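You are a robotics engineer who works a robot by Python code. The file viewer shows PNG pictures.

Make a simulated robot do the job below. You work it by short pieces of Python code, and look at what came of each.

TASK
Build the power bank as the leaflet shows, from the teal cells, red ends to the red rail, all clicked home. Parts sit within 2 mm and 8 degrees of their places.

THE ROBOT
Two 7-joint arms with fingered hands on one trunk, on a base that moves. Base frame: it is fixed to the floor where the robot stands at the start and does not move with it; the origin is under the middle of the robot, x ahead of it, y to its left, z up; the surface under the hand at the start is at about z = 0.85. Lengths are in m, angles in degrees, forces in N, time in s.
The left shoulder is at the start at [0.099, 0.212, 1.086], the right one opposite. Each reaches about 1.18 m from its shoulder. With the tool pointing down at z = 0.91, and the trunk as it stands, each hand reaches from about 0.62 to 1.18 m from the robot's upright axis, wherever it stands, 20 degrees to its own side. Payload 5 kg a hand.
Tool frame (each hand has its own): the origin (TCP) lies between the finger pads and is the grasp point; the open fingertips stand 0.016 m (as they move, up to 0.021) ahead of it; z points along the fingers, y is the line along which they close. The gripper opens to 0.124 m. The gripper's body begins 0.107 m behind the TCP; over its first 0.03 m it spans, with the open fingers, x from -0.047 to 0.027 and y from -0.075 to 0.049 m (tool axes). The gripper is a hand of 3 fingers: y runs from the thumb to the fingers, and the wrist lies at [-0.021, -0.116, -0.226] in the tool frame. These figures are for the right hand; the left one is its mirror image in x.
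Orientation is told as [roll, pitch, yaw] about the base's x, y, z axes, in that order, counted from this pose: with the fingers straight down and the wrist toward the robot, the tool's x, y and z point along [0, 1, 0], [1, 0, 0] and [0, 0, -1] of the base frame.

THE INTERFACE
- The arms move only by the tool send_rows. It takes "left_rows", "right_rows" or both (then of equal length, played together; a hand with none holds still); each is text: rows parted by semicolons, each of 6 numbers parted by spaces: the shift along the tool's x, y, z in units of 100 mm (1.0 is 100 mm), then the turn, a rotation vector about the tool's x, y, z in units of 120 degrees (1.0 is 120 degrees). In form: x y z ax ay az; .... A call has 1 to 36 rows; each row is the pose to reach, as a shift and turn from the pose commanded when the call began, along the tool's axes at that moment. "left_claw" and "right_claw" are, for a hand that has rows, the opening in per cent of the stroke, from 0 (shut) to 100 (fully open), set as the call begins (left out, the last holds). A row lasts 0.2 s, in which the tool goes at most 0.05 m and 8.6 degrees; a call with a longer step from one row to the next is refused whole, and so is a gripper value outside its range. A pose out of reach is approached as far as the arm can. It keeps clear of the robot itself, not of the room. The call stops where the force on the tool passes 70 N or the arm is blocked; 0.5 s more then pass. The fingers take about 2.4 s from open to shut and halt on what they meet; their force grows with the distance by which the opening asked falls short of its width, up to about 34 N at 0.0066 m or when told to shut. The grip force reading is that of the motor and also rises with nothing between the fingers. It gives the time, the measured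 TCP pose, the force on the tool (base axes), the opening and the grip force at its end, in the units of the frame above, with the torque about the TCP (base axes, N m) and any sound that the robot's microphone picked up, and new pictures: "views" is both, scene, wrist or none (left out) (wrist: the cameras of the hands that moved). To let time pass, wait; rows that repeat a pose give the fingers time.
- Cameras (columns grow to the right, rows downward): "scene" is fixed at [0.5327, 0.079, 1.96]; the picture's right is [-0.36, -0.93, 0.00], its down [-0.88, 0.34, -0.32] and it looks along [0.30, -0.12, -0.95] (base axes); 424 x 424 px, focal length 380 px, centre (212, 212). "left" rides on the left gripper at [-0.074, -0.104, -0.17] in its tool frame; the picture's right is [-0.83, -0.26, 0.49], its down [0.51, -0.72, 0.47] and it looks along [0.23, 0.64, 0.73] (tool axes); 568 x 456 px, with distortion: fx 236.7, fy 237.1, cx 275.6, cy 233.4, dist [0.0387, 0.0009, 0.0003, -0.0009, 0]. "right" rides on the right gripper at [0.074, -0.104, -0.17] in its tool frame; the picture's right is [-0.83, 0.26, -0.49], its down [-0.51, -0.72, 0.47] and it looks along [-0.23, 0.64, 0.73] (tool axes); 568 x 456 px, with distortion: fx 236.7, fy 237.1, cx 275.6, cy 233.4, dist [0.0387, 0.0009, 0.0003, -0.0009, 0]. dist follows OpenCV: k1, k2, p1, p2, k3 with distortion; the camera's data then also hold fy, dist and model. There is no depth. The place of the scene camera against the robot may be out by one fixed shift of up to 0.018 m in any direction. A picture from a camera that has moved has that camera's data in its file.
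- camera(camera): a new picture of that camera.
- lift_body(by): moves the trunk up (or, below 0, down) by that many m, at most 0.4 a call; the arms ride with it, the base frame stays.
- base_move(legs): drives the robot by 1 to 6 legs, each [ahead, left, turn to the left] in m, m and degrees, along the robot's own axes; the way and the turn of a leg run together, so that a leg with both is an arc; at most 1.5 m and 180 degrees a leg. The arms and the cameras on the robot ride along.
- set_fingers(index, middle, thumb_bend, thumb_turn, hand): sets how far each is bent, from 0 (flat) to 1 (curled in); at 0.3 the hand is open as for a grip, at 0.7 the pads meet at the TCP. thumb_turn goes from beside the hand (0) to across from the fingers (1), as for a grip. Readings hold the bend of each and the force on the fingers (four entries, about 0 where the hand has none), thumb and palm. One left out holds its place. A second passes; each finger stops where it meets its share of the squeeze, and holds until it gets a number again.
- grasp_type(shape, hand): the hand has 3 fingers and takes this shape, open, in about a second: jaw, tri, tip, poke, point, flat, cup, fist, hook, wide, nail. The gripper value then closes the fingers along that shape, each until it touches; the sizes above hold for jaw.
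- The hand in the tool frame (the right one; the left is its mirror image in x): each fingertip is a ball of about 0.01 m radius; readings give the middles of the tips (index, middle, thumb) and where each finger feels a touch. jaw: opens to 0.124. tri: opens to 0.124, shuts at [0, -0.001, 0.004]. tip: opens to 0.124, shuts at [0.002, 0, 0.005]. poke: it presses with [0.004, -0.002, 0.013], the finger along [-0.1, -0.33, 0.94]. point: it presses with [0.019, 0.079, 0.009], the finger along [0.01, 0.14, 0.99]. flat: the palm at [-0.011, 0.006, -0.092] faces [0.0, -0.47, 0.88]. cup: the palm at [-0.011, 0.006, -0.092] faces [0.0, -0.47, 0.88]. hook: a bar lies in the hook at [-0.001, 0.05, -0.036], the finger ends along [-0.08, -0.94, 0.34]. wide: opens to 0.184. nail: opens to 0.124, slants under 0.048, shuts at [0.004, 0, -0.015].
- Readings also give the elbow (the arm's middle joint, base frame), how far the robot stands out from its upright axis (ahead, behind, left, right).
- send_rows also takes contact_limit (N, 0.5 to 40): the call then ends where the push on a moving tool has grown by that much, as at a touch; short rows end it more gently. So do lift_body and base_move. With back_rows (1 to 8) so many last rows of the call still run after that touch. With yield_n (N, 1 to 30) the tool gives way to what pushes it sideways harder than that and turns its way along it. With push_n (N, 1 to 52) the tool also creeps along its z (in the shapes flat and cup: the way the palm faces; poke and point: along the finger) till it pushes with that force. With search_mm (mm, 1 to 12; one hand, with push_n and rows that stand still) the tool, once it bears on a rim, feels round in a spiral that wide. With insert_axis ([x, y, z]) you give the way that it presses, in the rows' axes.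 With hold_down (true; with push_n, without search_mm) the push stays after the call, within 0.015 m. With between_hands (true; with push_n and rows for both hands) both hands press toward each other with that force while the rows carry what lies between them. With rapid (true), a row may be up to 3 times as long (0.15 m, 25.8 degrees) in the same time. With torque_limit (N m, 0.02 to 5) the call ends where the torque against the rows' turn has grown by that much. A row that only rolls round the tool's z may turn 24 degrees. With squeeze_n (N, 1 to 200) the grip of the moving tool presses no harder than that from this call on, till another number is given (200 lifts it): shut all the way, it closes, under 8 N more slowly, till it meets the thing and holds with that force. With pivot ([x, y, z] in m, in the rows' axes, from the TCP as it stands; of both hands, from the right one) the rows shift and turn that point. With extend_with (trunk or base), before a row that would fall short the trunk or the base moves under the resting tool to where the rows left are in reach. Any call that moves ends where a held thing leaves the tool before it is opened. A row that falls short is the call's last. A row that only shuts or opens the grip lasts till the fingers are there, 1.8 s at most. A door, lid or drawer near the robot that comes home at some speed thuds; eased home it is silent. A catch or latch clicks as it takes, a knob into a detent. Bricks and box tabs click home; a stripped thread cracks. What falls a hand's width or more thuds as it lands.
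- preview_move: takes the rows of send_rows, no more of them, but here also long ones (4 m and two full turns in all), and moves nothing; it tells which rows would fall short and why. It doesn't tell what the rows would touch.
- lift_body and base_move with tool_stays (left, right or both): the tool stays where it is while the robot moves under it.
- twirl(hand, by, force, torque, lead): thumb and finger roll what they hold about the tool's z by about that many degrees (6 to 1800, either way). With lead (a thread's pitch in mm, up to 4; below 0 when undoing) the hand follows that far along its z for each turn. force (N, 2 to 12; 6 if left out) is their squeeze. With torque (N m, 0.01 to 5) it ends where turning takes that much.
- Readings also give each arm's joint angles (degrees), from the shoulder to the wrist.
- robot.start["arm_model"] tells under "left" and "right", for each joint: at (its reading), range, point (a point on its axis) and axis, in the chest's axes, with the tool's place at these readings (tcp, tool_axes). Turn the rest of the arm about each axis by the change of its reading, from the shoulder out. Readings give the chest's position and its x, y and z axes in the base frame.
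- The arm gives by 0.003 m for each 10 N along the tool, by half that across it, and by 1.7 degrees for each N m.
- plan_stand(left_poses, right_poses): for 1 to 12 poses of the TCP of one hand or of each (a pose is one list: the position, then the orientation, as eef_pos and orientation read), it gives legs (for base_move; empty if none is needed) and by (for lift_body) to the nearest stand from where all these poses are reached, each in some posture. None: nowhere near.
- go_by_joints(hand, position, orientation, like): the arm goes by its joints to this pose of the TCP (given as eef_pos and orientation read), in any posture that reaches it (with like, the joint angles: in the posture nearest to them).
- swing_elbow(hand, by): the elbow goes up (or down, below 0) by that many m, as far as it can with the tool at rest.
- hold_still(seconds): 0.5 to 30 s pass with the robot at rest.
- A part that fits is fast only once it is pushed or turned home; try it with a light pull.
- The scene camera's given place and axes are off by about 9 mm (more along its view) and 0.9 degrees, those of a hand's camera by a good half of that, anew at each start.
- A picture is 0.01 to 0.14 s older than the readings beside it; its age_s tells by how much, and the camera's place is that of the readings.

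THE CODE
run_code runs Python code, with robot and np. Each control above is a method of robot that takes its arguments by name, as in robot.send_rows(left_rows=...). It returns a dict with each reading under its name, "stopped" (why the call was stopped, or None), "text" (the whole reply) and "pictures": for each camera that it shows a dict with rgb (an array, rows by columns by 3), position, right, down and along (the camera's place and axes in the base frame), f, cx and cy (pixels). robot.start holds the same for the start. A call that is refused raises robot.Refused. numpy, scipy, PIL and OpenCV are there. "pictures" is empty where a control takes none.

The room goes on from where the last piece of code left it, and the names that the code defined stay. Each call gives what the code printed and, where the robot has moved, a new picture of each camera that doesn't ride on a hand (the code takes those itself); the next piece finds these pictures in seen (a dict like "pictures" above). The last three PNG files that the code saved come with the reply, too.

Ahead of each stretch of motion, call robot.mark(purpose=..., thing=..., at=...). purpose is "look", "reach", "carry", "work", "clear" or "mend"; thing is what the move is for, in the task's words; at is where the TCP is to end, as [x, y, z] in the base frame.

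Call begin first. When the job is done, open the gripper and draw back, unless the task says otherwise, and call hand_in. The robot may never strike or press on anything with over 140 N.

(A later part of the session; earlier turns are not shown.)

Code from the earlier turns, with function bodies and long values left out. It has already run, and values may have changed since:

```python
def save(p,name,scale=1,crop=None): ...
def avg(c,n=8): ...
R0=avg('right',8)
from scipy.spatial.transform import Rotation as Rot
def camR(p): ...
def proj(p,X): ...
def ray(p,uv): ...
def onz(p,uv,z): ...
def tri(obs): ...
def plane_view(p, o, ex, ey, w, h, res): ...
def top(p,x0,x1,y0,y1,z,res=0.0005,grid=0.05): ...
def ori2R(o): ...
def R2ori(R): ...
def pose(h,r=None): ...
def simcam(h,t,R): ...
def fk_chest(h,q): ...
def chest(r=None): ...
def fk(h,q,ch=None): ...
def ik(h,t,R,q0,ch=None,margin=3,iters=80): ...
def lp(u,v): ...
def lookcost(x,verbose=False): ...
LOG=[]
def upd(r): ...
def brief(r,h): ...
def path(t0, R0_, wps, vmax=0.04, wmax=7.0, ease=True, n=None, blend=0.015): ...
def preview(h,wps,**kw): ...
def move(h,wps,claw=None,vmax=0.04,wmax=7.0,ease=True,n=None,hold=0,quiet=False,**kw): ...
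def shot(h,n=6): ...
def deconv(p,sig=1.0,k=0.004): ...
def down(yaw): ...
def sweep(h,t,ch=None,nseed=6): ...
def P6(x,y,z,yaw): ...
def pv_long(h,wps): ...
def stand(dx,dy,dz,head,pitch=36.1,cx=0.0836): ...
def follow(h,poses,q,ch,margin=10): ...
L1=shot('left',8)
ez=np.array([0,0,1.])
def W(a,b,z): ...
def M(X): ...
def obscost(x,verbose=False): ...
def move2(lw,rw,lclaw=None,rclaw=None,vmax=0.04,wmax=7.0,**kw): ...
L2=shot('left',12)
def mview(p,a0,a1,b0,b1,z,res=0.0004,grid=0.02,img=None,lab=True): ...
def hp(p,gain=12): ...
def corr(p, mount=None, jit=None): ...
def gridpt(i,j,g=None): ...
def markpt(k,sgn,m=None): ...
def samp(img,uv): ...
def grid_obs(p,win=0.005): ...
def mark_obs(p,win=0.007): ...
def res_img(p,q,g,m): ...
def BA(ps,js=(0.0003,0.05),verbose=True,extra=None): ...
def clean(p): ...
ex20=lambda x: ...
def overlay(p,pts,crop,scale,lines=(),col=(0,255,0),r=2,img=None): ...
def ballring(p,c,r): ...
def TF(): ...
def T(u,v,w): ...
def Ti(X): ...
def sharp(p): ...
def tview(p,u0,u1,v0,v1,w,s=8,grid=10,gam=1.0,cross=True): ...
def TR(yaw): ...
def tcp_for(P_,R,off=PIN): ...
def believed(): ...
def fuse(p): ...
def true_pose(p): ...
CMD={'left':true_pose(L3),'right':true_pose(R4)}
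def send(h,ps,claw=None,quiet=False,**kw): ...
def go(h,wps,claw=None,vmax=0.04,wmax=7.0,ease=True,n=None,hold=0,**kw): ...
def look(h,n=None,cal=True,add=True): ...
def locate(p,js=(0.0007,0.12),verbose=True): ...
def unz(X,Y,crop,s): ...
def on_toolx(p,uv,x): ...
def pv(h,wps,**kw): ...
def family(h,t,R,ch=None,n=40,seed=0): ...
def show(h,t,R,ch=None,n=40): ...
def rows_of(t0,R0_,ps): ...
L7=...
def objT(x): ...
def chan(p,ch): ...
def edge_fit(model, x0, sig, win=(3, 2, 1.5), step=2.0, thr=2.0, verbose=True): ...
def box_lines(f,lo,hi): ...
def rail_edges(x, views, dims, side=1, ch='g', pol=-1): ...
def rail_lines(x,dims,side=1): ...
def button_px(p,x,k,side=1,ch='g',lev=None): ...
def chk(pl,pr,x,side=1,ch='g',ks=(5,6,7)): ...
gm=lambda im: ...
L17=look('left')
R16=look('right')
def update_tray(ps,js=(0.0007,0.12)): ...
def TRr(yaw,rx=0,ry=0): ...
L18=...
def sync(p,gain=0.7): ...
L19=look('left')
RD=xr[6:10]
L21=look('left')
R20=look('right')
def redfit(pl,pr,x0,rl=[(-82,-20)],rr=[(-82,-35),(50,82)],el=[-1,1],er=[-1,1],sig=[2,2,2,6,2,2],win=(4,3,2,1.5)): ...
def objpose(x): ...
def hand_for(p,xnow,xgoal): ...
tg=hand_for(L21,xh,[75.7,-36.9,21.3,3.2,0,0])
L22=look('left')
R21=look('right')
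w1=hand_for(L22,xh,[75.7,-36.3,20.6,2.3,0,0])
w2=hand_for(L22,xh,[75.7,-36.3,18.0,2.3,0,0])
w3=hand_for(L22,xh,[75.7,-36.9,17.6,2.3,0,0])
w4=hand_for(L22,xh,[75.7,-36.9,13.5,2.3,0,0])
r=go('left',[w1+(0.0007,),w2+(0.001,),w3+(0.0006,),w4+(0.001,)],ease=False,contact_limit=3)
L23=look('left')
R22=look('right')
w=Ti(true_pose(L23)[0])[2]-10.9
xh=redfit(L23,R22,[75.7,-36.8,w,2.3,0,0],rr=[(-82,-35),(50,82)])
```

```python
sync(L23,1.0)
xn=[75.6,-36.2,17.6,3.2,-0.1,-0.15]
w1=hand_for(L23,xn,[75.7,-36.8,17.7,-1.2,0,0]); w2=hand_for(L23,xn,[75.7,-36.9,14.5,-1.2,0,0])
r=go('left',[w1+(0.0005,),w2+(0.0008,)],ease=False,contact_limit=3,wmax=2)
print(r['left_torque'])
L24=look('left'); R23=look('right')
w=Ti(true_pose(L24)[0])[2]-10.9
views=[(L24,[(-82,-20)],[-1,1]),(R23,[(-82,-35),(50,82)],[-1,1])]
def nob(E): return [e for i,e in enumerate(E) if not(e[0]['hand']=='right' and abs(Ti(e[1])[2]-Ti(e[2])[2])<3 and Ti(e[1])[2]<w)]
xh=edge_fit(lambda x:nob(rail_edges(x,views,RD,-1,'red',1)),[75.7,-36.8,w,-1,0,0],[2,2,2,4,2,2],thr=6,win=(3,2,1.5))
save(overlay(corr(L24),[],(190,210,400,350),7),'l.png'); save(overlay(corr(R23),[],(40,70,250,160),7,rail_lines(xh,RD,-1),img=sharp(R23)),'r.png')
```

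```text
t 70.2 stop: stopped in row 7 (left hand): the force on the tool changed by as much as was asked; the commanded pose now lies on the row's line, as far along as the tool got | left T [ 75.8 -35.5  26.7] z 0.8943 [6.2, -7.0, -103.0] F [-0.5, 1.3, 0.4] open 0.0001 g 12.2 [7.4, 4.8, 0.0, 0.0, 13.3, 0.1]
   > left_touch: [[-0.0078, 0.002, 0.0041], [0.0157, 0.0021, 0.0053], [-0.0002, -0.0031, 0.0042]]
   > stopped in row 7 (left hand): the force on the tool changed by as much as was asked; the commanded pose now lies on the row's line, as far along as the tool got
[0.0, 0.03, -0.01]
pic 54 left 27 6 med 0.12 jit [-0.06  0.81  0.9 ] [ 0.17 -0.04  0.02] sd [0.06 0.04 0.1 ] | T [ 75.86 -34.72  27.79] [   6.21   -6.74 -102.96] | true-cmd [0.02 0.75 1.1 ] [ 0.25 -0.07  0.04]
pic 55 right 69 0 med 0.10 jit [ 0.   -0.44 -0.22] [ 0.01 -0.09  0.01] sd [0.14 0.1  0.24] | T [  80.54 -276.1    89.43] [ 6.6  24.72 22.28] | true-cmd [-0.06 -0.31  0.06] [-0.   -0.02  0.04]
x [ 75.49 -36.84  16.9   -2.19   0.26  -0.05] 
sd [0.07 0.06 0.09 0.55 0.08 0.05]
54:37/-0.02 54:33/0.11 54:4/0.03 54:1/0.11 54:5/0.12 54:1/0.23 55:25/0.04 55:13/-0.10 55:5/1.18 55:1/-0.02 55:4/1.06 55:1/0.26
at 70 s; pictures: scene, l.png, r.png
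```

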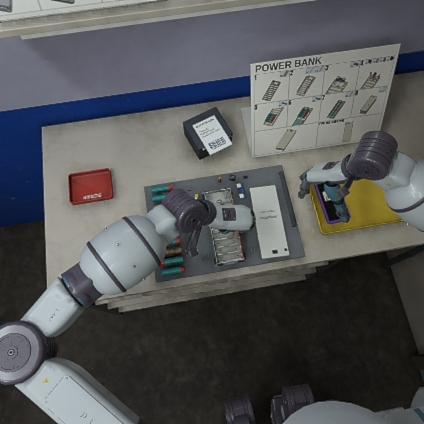

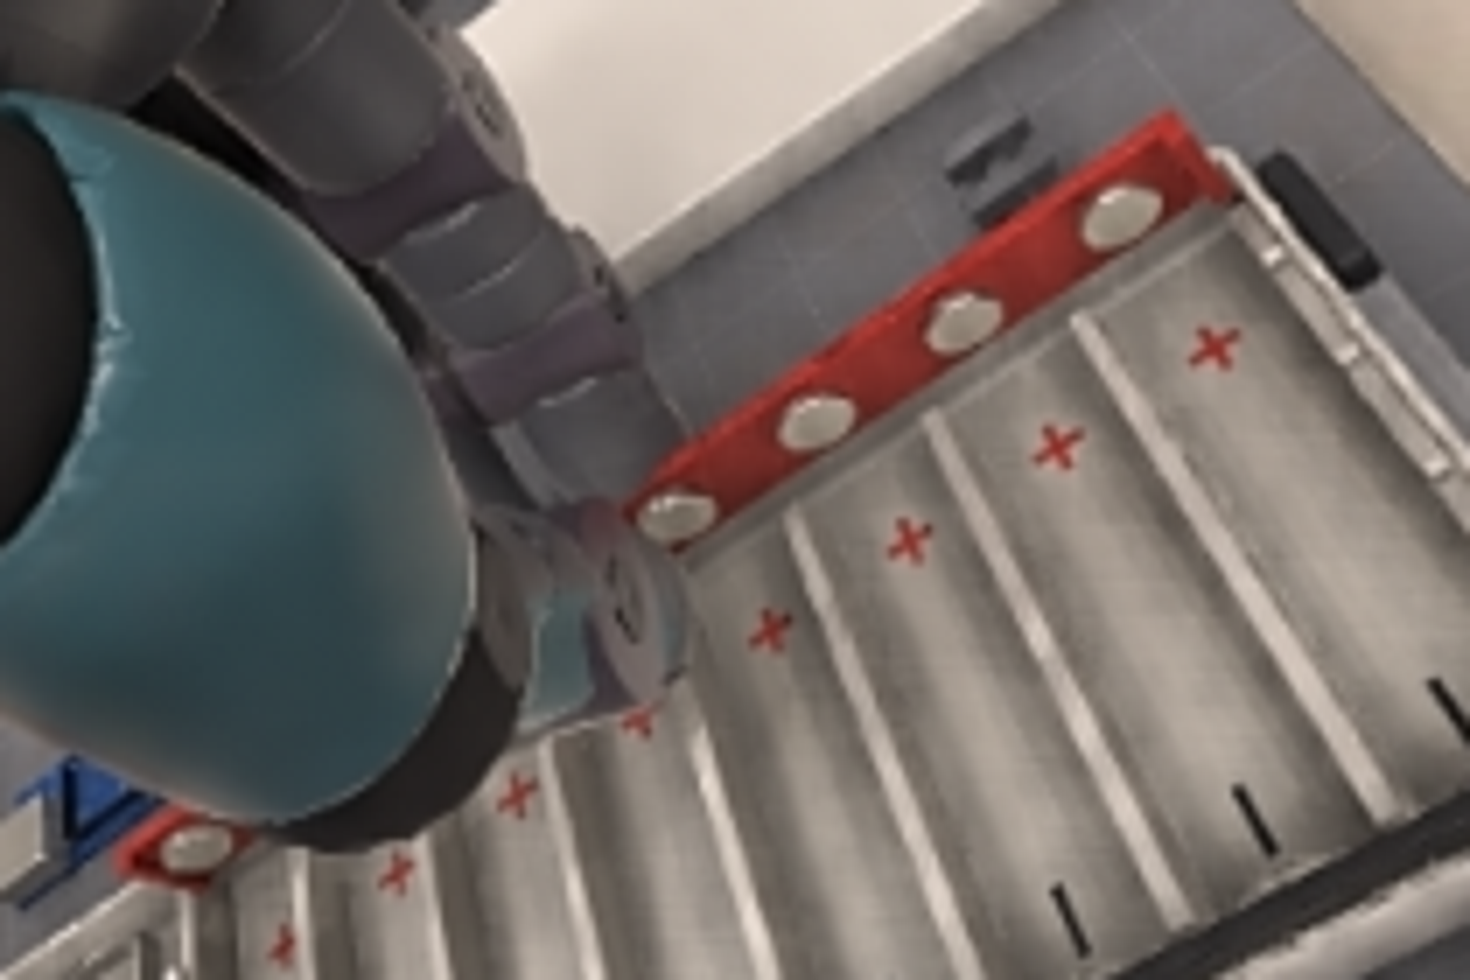

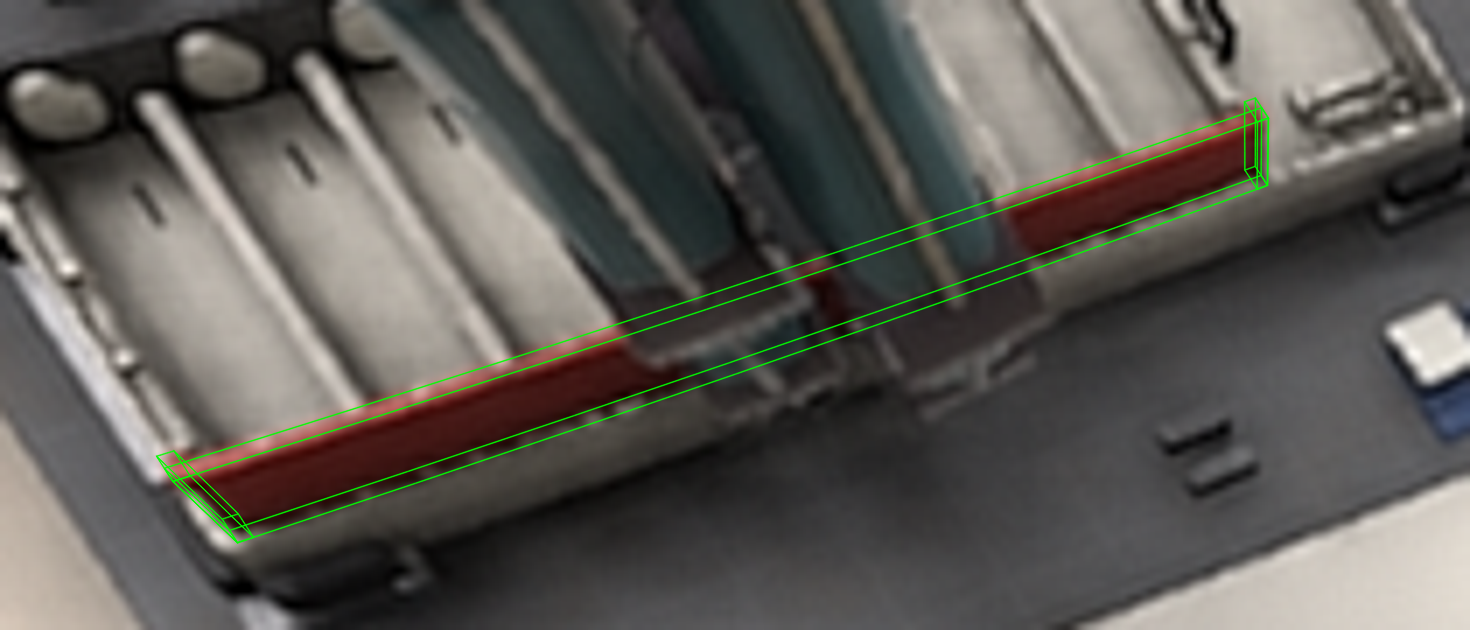

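```python
sync(L24,1.0)
r=go('left',[CMD['left']],n=2,claw=7)
L25=look('left'); R24=look('right'); print(r['left_fingertips'])
w=7.7
views=[(L25,[(-82,-20)],[-1]),(R24,[(-82,-35),(50,82)],[])]
xh=edge_fit(lambda x:nob(rail_edges(x,views,RD,-1,'red',1)),[75.7,-36.6,w,0,0,0],[2,2,2,4,2,2],thr=6,win=(3,2,1.5))
save(overlay(corr(L25),[],(190,210,400,350),7),'l.png'); save(overlay(corr(R24),[],(40,70,250,160),7,rail_lines(xh,RD,-1),img=sharp(R24)),'r.png')
```

```text
t 71.5 stop: None | left T [ 75.9 -35.7  27. ] z 0.8946 [6.2, -7.0, -102.9] F [-0.1, -0.1, 1.5] open 0.0088 g 0.1 [0.0, 0.1, 0.0, 0.0, 1.1, 0.0]
   > left_mean force: [-0.22, -0.09, 0.87]
   > left_touch: [-, -, [-0.0036, -0.0191, 0.0165]]
   > right_mean force: [0.07, 0.08, 0.05]
pic 56 left 32 4 med 0.10 jit [-0.06  0.81  0.88] [ 0.14 -0.06 -0.02] sd [0.05 0.04 0.11] | T [ 75.9  -34.87  28.04] [   6.24   -6.77 -102.95] | true-cmd [ 0.04 -0.15  0.25] [-0.04 -0.02  0.02]
pic 57 right 76 0 med 0.10 jit [ 0.04 -0.42 -0.18] [ 0.01 -0.1   0.  ] sd [0.14 0.1  0.23] | T [  80.55 -276.17   89.47] [ 6.59 24.72 22.28] | true-cmd [-0.05 -0.38  0.1 ] [ 0.   -0.03  0.04]
[[-0.0075, 0.013, 0.0049], [0.0163, 0.0137, 0.0056], [0.0, -0.0147, 0.0031]]
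x [ 75.63 -36.38   8.38   0.16  -0.17  -0.03] 
sd [0.11 0.12 0.17 0.6  0.17 0.12]
56:36/-0.00 56:26/0.06 56:2/0.00 56:1/-0.00 57:24/0.00 57:12/0.03
at 72 s; pictures: scene, l.png, r.png
```

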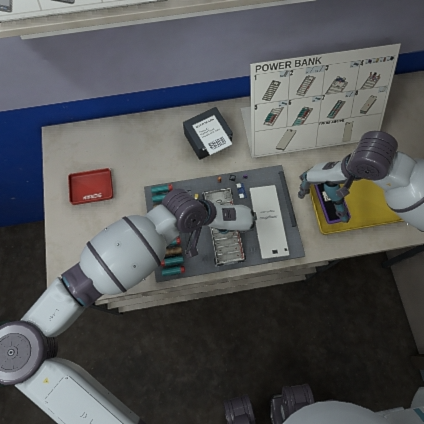

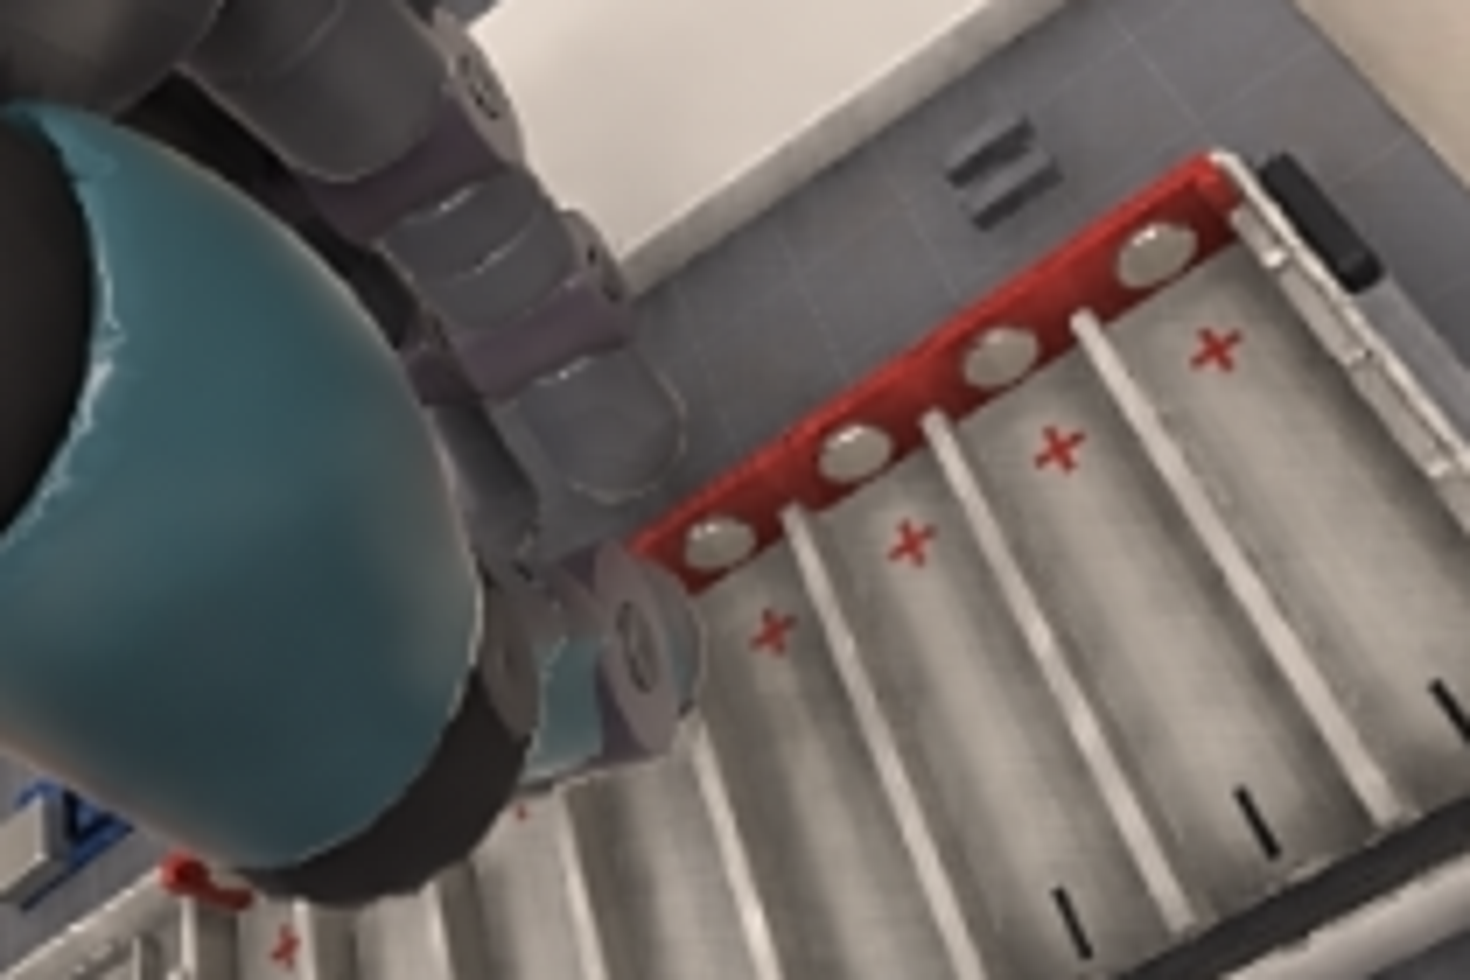

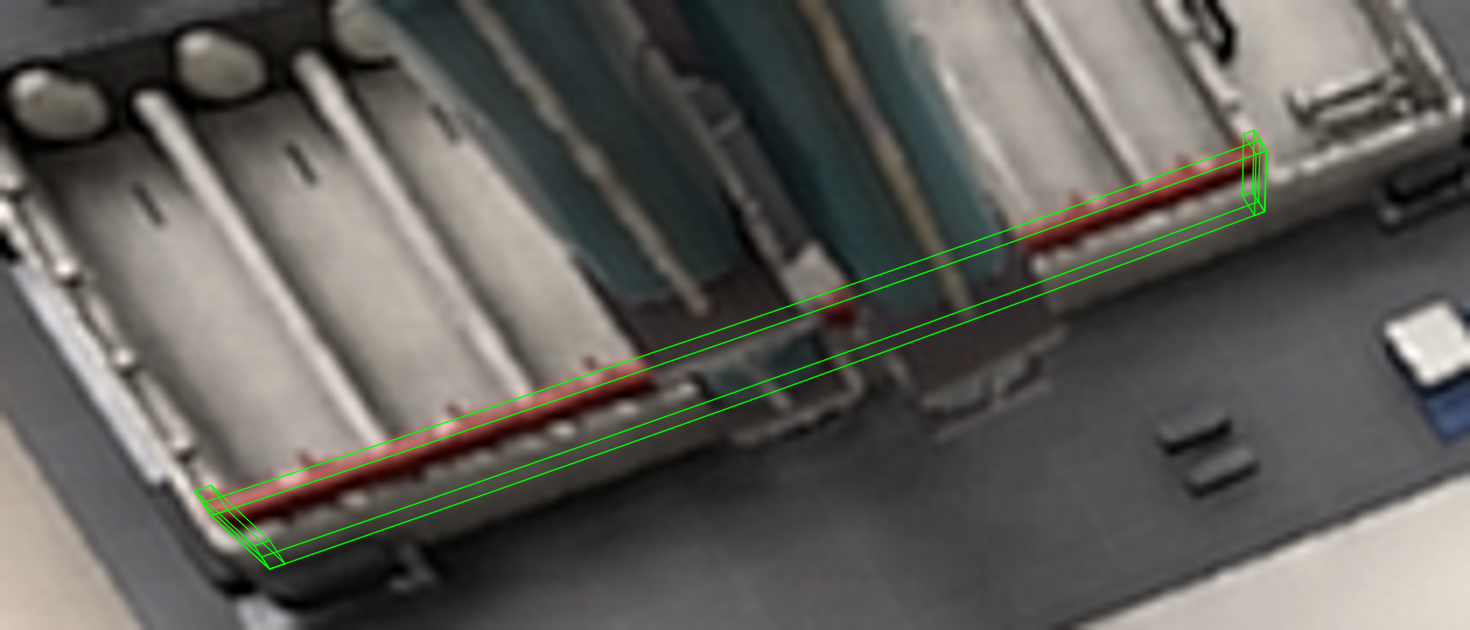

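```python
sync(L25,0.7); Rl=TRr(-90,0,-3)
robot.mark(purpose='work',thing='the red rail',at=[float(v) for v in T(76,-48.9,30)])
r=go('left',[(T(75.9,-35.5,35),CMD['left'][1],0.005),(T(76,-48.9,35),Rl,0.007),(T(76,-48.9,32.5),Rl,0.003)])
r=go('left',[CMD['left']],n=8,push_n=22)
print(r['left_fingertips'],r['left_torque'])
L26=look('left'); R25=look('right')
views=[(L26,[(-82,-20)],[-1]),(R25,[(-82,-35),(50,82)],[])]
xp=edge_fit(lambda x:nob(rail_edges(x,views,RD,-1,'red',1)),xh,[2,2,2,4,2,2],thr=6,win=(3,2,1.5))
save(overlay(corr(L26),[],(190,210,400,350),7),'l.png')
```

```text
t 73.1 stop: None | left T [ 77.1 -48.9  33. ] z 0.9006 [3.4, -0.2, -100.0] F [-0.7, -1.0, -0.5] open 0.0096 g 0.0 [0.1, 0.0, 0.0, 0.0, 0.1, 0.1]
t 75.2 stop: None | left T [ 76.7 -49.4  28.8] z 0.8964 [3.3, 0.2, -100.0] F [0.3, 1.8, 21.2] open 0.0098 g 0.0 [0.0, 0.0, 0.1, 0.1, 21.4, 0.0]
   > left_mean force: [-0.1, 2.45, 17.86]
   > left_touch: [-, -, [-0.0006, -0.0133, 0.013]]
   > right_mean force: [-0.02, -0.05, -0.06]
[[-0.0081, 0.0143, 0.0056], [0.0158, 0.0143, 0.0051], [0.0002, -0.0146, 0.0026]] [0.3, -0.11, 0.01]
pic 58 left 27 7 med 0.10 jit [ 0.35 -0.04  0.4 ] [0.05 0.03 0.03] sd [0.06 0.06 0.09] | T [ 76.99 -49.19  28.86] [  3.25   0.22 -99.96] | true-cmd [0.32 0.25 0.06] [0.02 0.05 0.04]
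pic 59 right 69 0 med 0.13 jit [-0.09 -0.05 -0.74] [-0.03  0.01  0.04] sd [0.14 0.1  0.25] | T [  79.3  -276.28   90.28] [ 6.6  24.68 22.28] | true-cmd [-1.3  -0.49  0.9 ] [ 0.02 -0.06  0.04]
x [ 75.61 -36.71   8.19  -0.39  -0.04   0.01] 
sd [0.1  0.12 0.18 0.51 0.18 0.12]
58:37/-0.00 58:22/0.03 58:2/-0.05 58:2/0.05 59:24/0.03 59:11/0.02
at 75 s; pictures: scene, l.png
```

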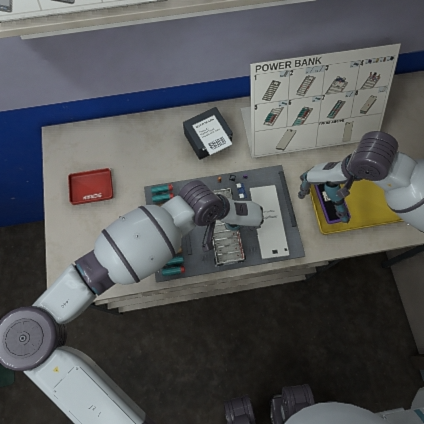

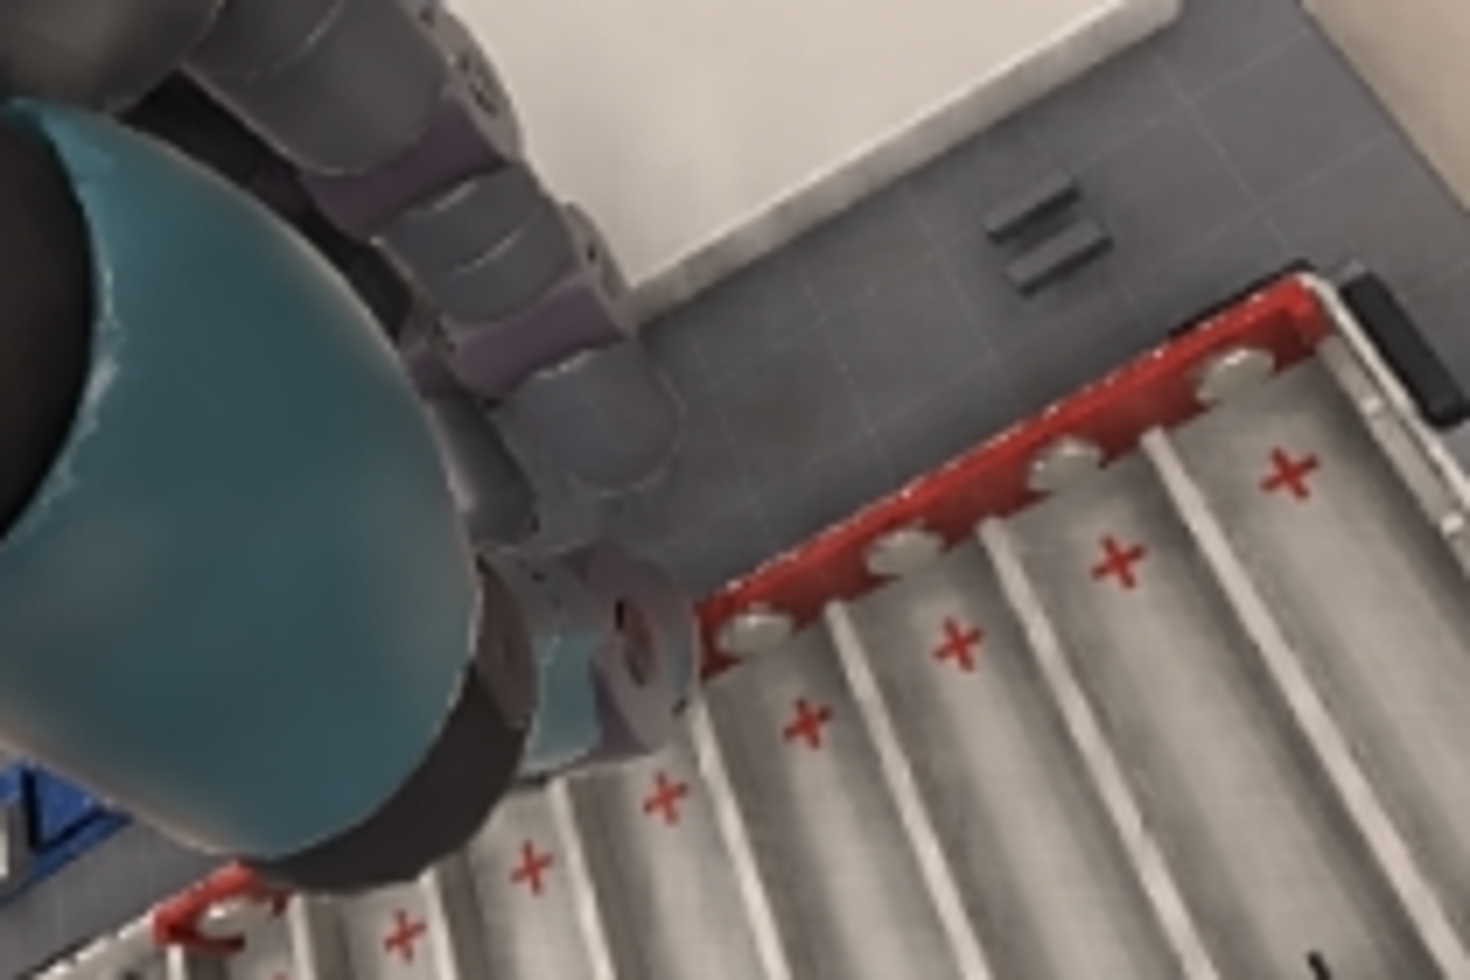

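```python
print([(p['id'],np.round(Ti(corr(p)['position']))) for p in (L2,L18,L19,R16,R0,L17,L7,L1)])
save(np.vstack([np.hstack([tview(p,160,245,-105,-40,0,s=10) for p in (L2,L18)]),np.hstack([tview(p,160,245,-105,-40,0,s=10) for p in (R16,R0)])]),'l.png')
save(overlay(corr(L18),[],(140,320,240,450),11),'l2.png')
save(overlay(corr(R16),[],(225,50,310,145),14,img=deconv(R16,0.9,0.004)['rgb']),'r.png')
```

```text
[(6, array([ -5., 115., 268.])), (42, array([-19.,  31., 194.])), (44, array([-20.,  29., 179.])), (41, array([  36., -234.,  295.])), (1, array([ -77., -145.,  413.])), (40, array([156., -73., 216.])), (15, array([146., -29., 205.])), (4, array([ 37., 258., 405.]))]
at 75 s; pictures: l.png, l2.png, r.png
```

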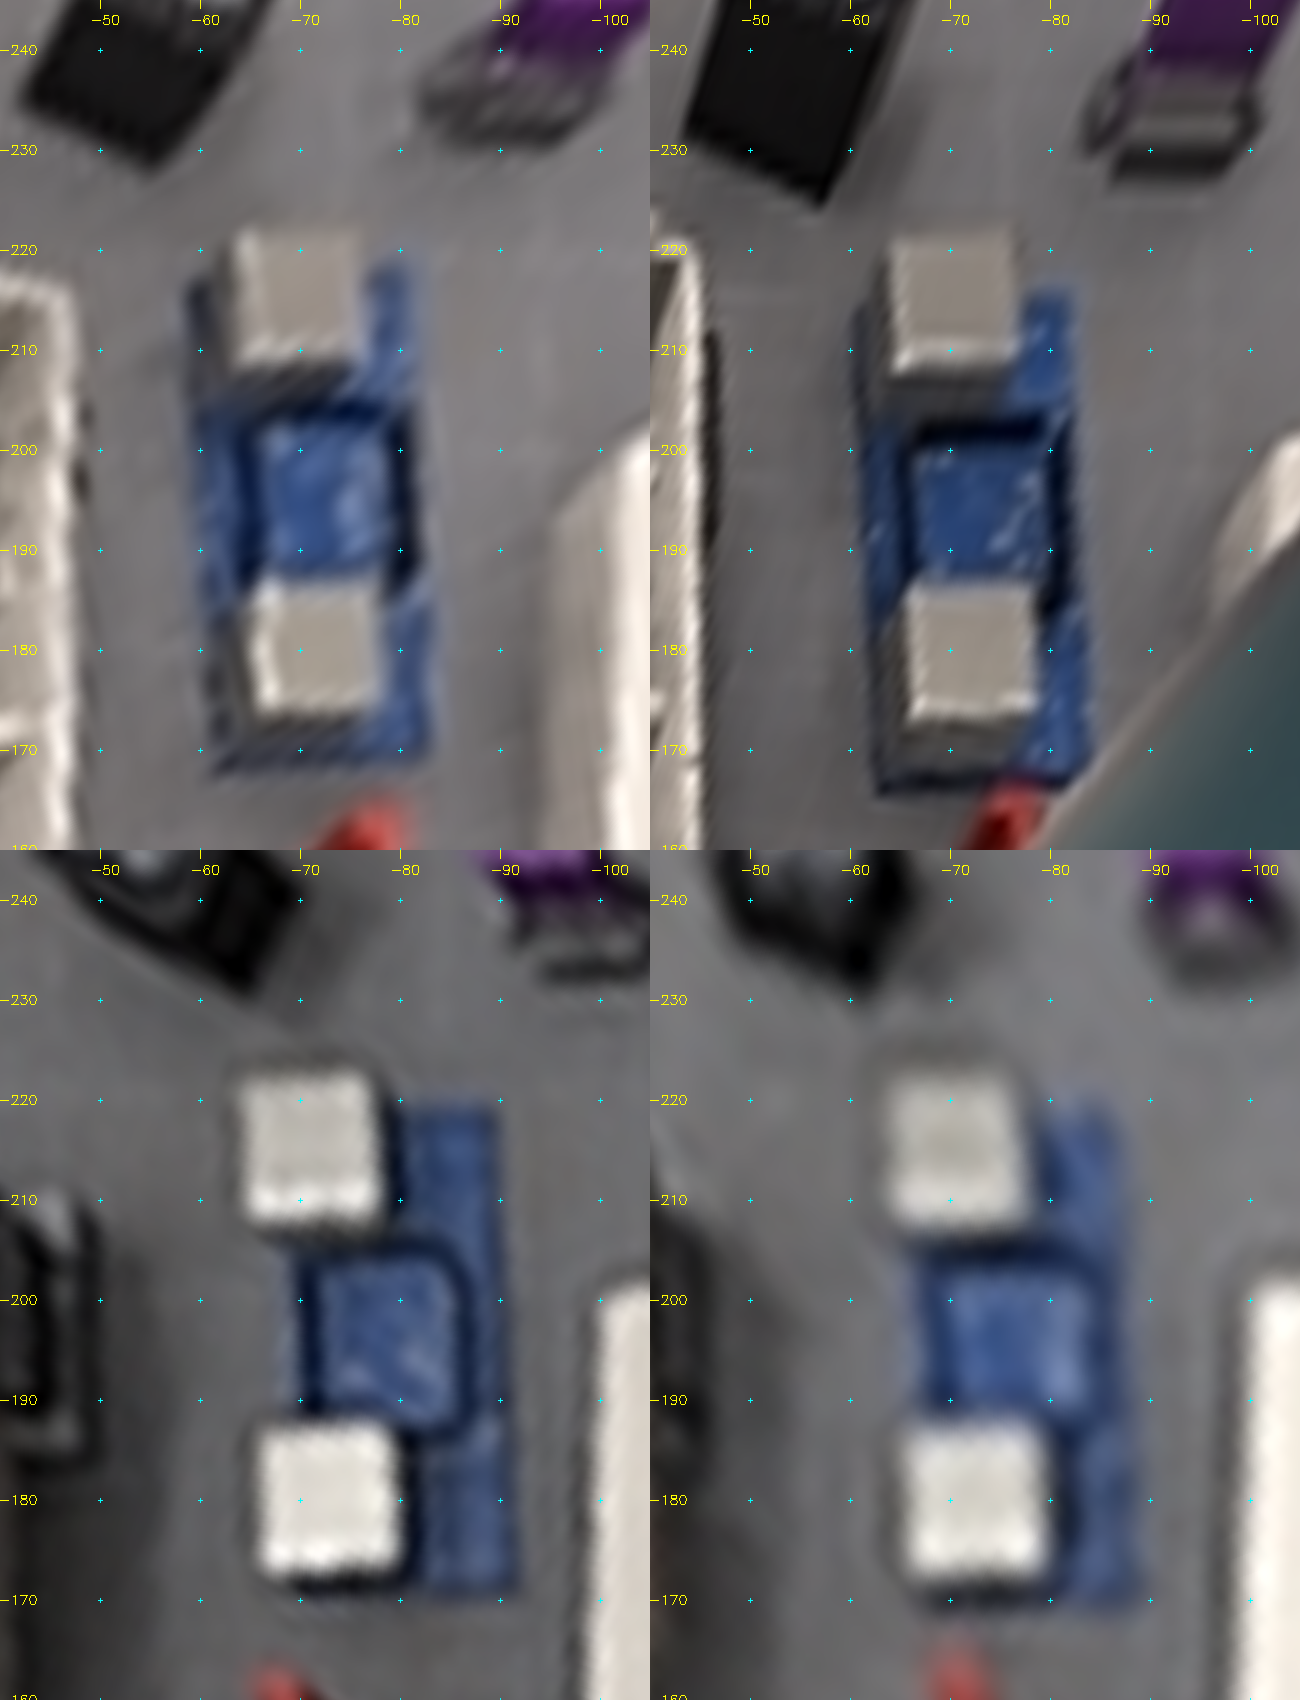

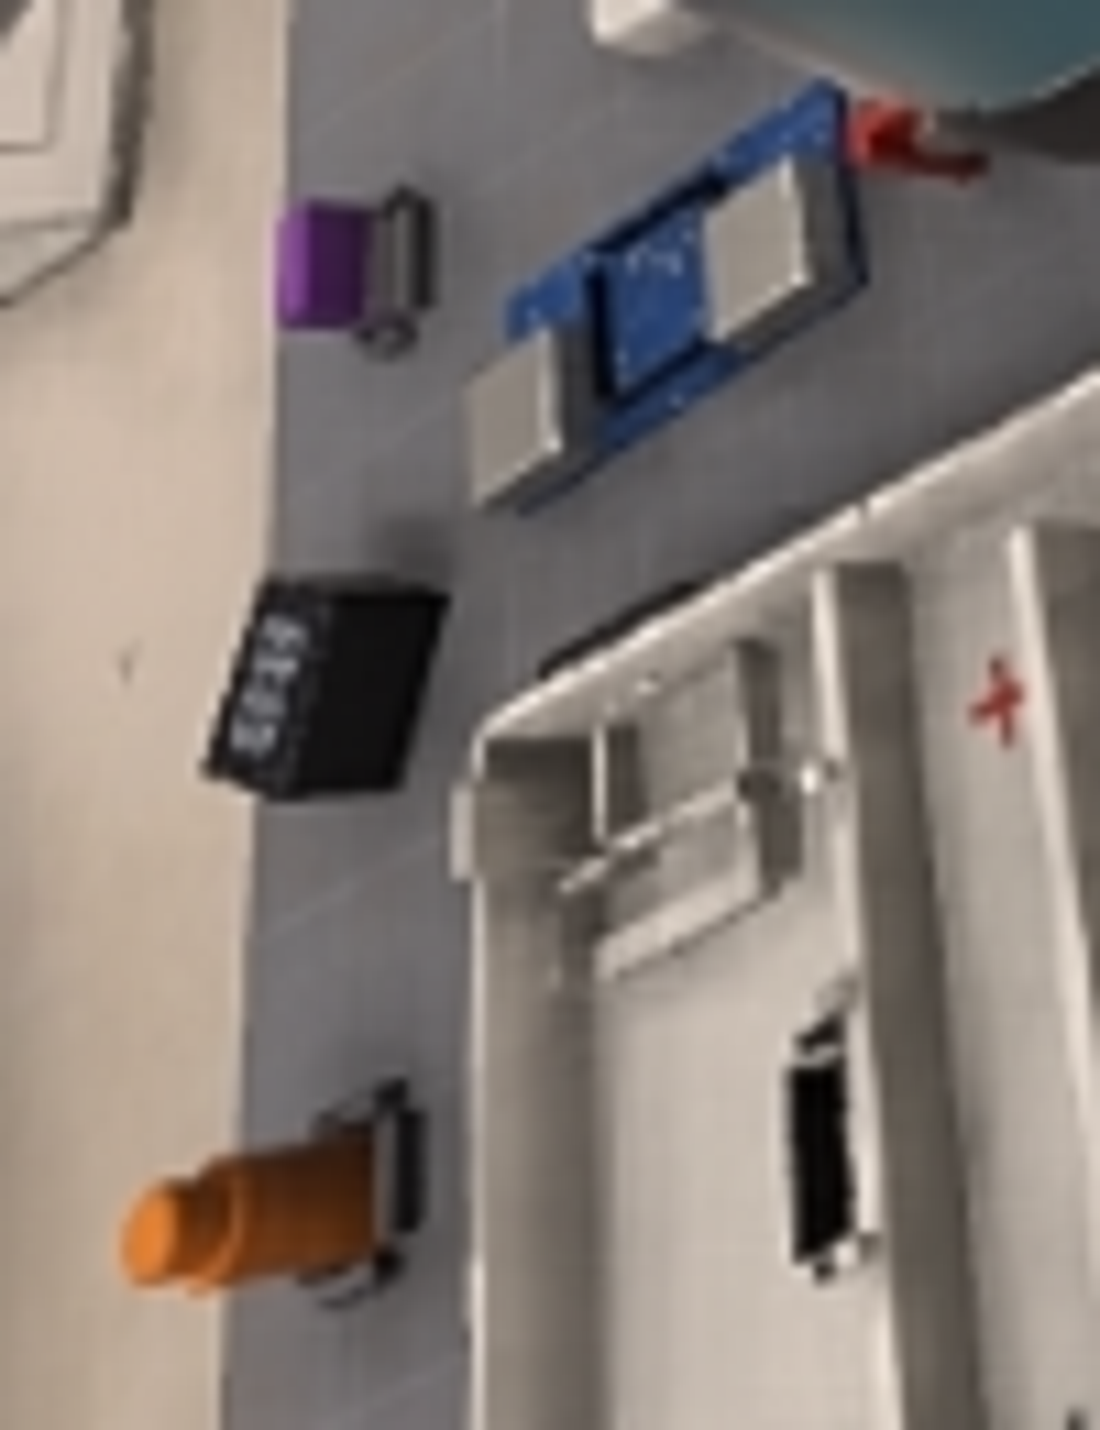

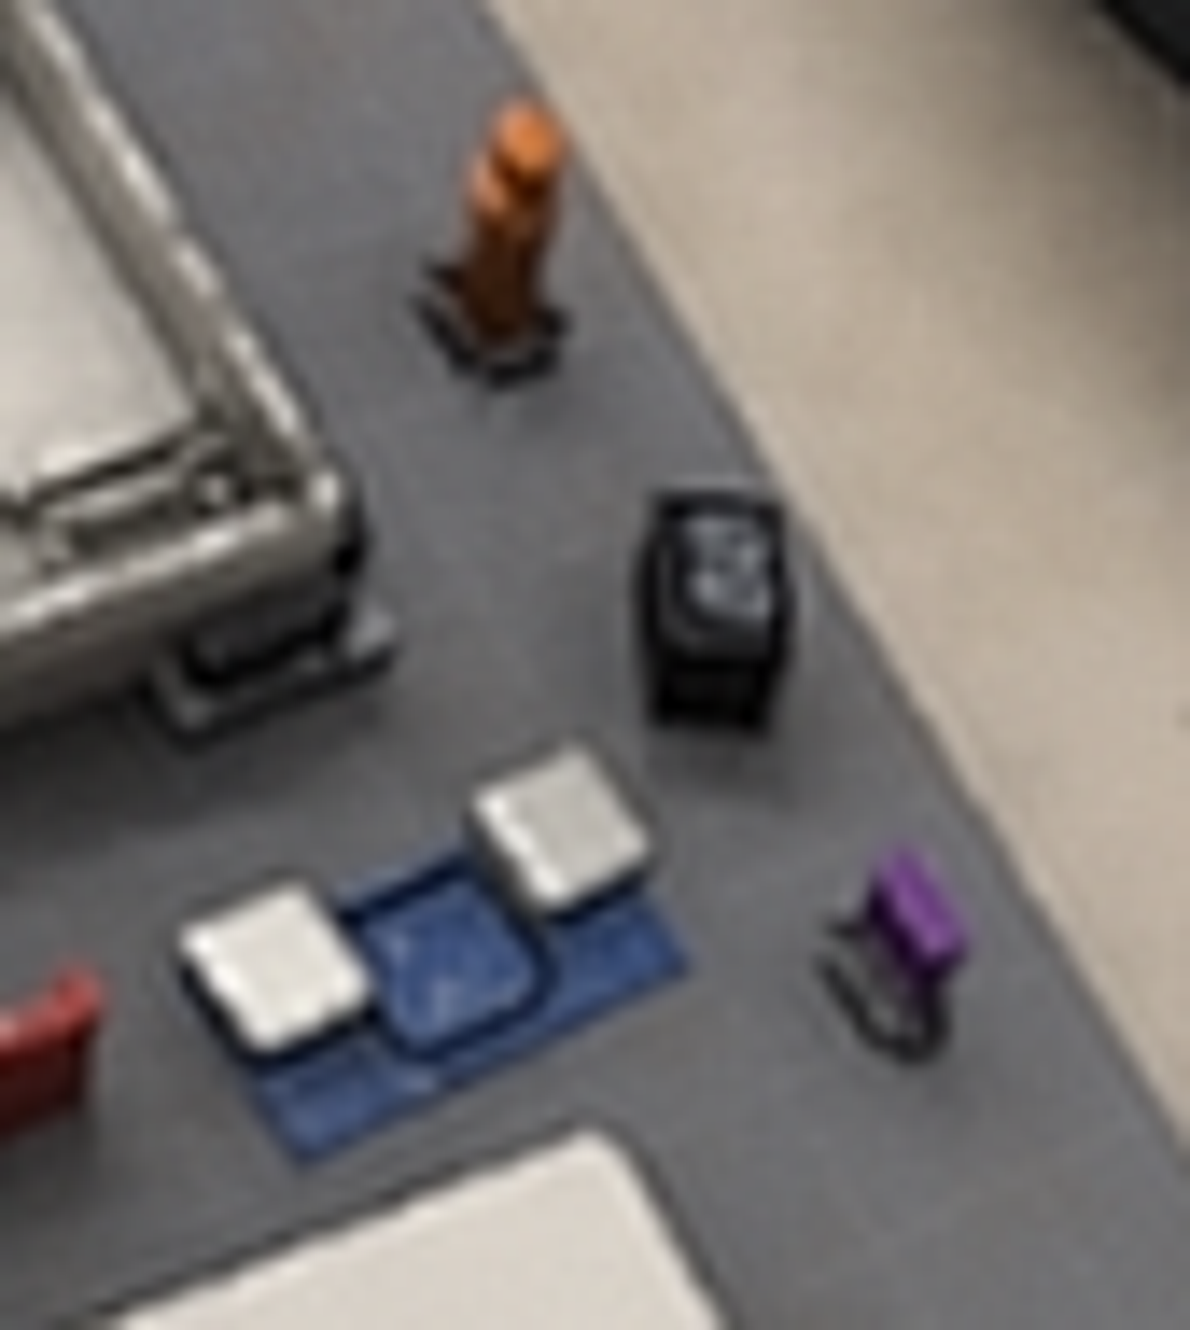

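```python
sync(L26,1.0)
robot.mark(purpose='clear',thing='the red rail',at=[float(v) for v in T(77,-49,50)])
t0,R0_=CMD['left']; CMD['left']=(t0-np.array([0,0,0.0]),R0_)
r=go('left',[(T(77,-49.2,40),Rl,0.006),(T(85,-52,58),Rl,0.012)])
La=look('left',add=False); Ra=look('right',add=False)
views=[(La,[(-82,-20)],[-1]),(Ra,[(-82,-45),(60,82)],[])]
xp=edge_fit(lambda x:nob(rail_edges(x,views,RD,-1,'red',1)),xh,[2,2,2,4,2,2],thr=6,win=(3,2,1.5))
sync(La,0.7)
robot.mark(purpose='reach',thing='the board',at=[float(v) for v in T(198,-74,8)])
r=upd(robot.grasp_type(shape='tip',hand='left')); print(r['left_fingertips'],r['left_opening'])
Rl=TR(2.5)
r=go('left',[(T(185,-72,52),TR(-8)),(T(197,-72,38),Rl,0.008)],claw=41,wmax=7.5)
print(r['left_fingertips'],r['left_joint angles'])
L27=look('left'); R26=look('right')
save(L27,'l.png',2.5); save(sharp(R26),'r.png',5,(60,0,350,200))
```

```text
t 76.7 stop: None | left T [ 85.6 -51.9  47.3] z 0.9149 [2.8, -0.5, -100.3] F [-0.6, 0.7, 0.3] open 0.0106 g 0.0 [0.1, 0.0, 0.0, 0.0, 0.1, 0.0]
pic 60 left 34 8 med 0.13 jit [ 0.38 -0.36  0.92] [ 0.25  0.07 -0.05] sd [0.07 0.08 0.1 ] | T [ 85.94 -51.98  47.56] [   2.67   -0.2  -100.36] | true-cmd [  0.94   0.02 -10.44] [-0.13  0.36 -0.04]
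pic 61 right 75 0 med 0.11 jit [ 0.05 -0.27 -0.41] [-0.04 -0.02 -0.01] sd [0.14 0.09 0.24] | T [  80.8  -276.14   89.68] [ 6.61 24.76 22.29] | true-cmd [ 0.2  -0.34  0.31] [0.   0.01 0.04]
x [ 75.45 -36.32   8.88  -0.99  -0.12   0.04] 
sd [0.1  0.13 0.19 0.49 0.19 0.13]
60:36/-0.01 60:19/-0.04 60:2/-0.02 60:2/0.02 61:20/0.01 61:5/-0.02
[[-0.0004, 0.0675, 0.0038], [0.0125, -0.0057, -0.0533], [-0.0001, -0.0715, 0.0019]] 0.1148
t 81.1 stop: None | left T [197.  -73.2  34.5] z 0.9021 [-0.4, 0.1, -8.0] F [0.7, 0.1, 0.7] open 0.051 g 0.1 [0.1, 0.1, 0.1, 0.0, 0.1, 0.0]
[[-0.0008, 0.0348, 0.0046], [0.0127, -0.0054, -0.0571], [0.0006, -0.036, 0.004]] [151.2, 26.4, -116.1, 103.2, 70.3, -63.8, 86.3]
pic 62 left 35 0 med 0.09 jit [ 0.36 -0.86  0.69] [ 0.13 -0.06  0.03] sd [0.11 0.08 0.13] | T [196.67 -73.29  35.12] [-0.25  0.05 -8.02] | true-cmd [-0.33 -1.29 -2.88] [-0.24  0.08 -0.19]
pic 63 right 52 0 med 0.10 jit [-0.06 -0.26 -0.6 ] [-0.02 -0.07 -0.  ] sd [0.18 0.11 0.29] | T [  80.73 -276.11   89.34] [ 6.61 24.71 22.3 ] | true-cmd [ 0.13 -0.32 -0.04] [ 0.02 -0.03  0.05]
at 81 s; pictures: scene, l.png, r.png
```

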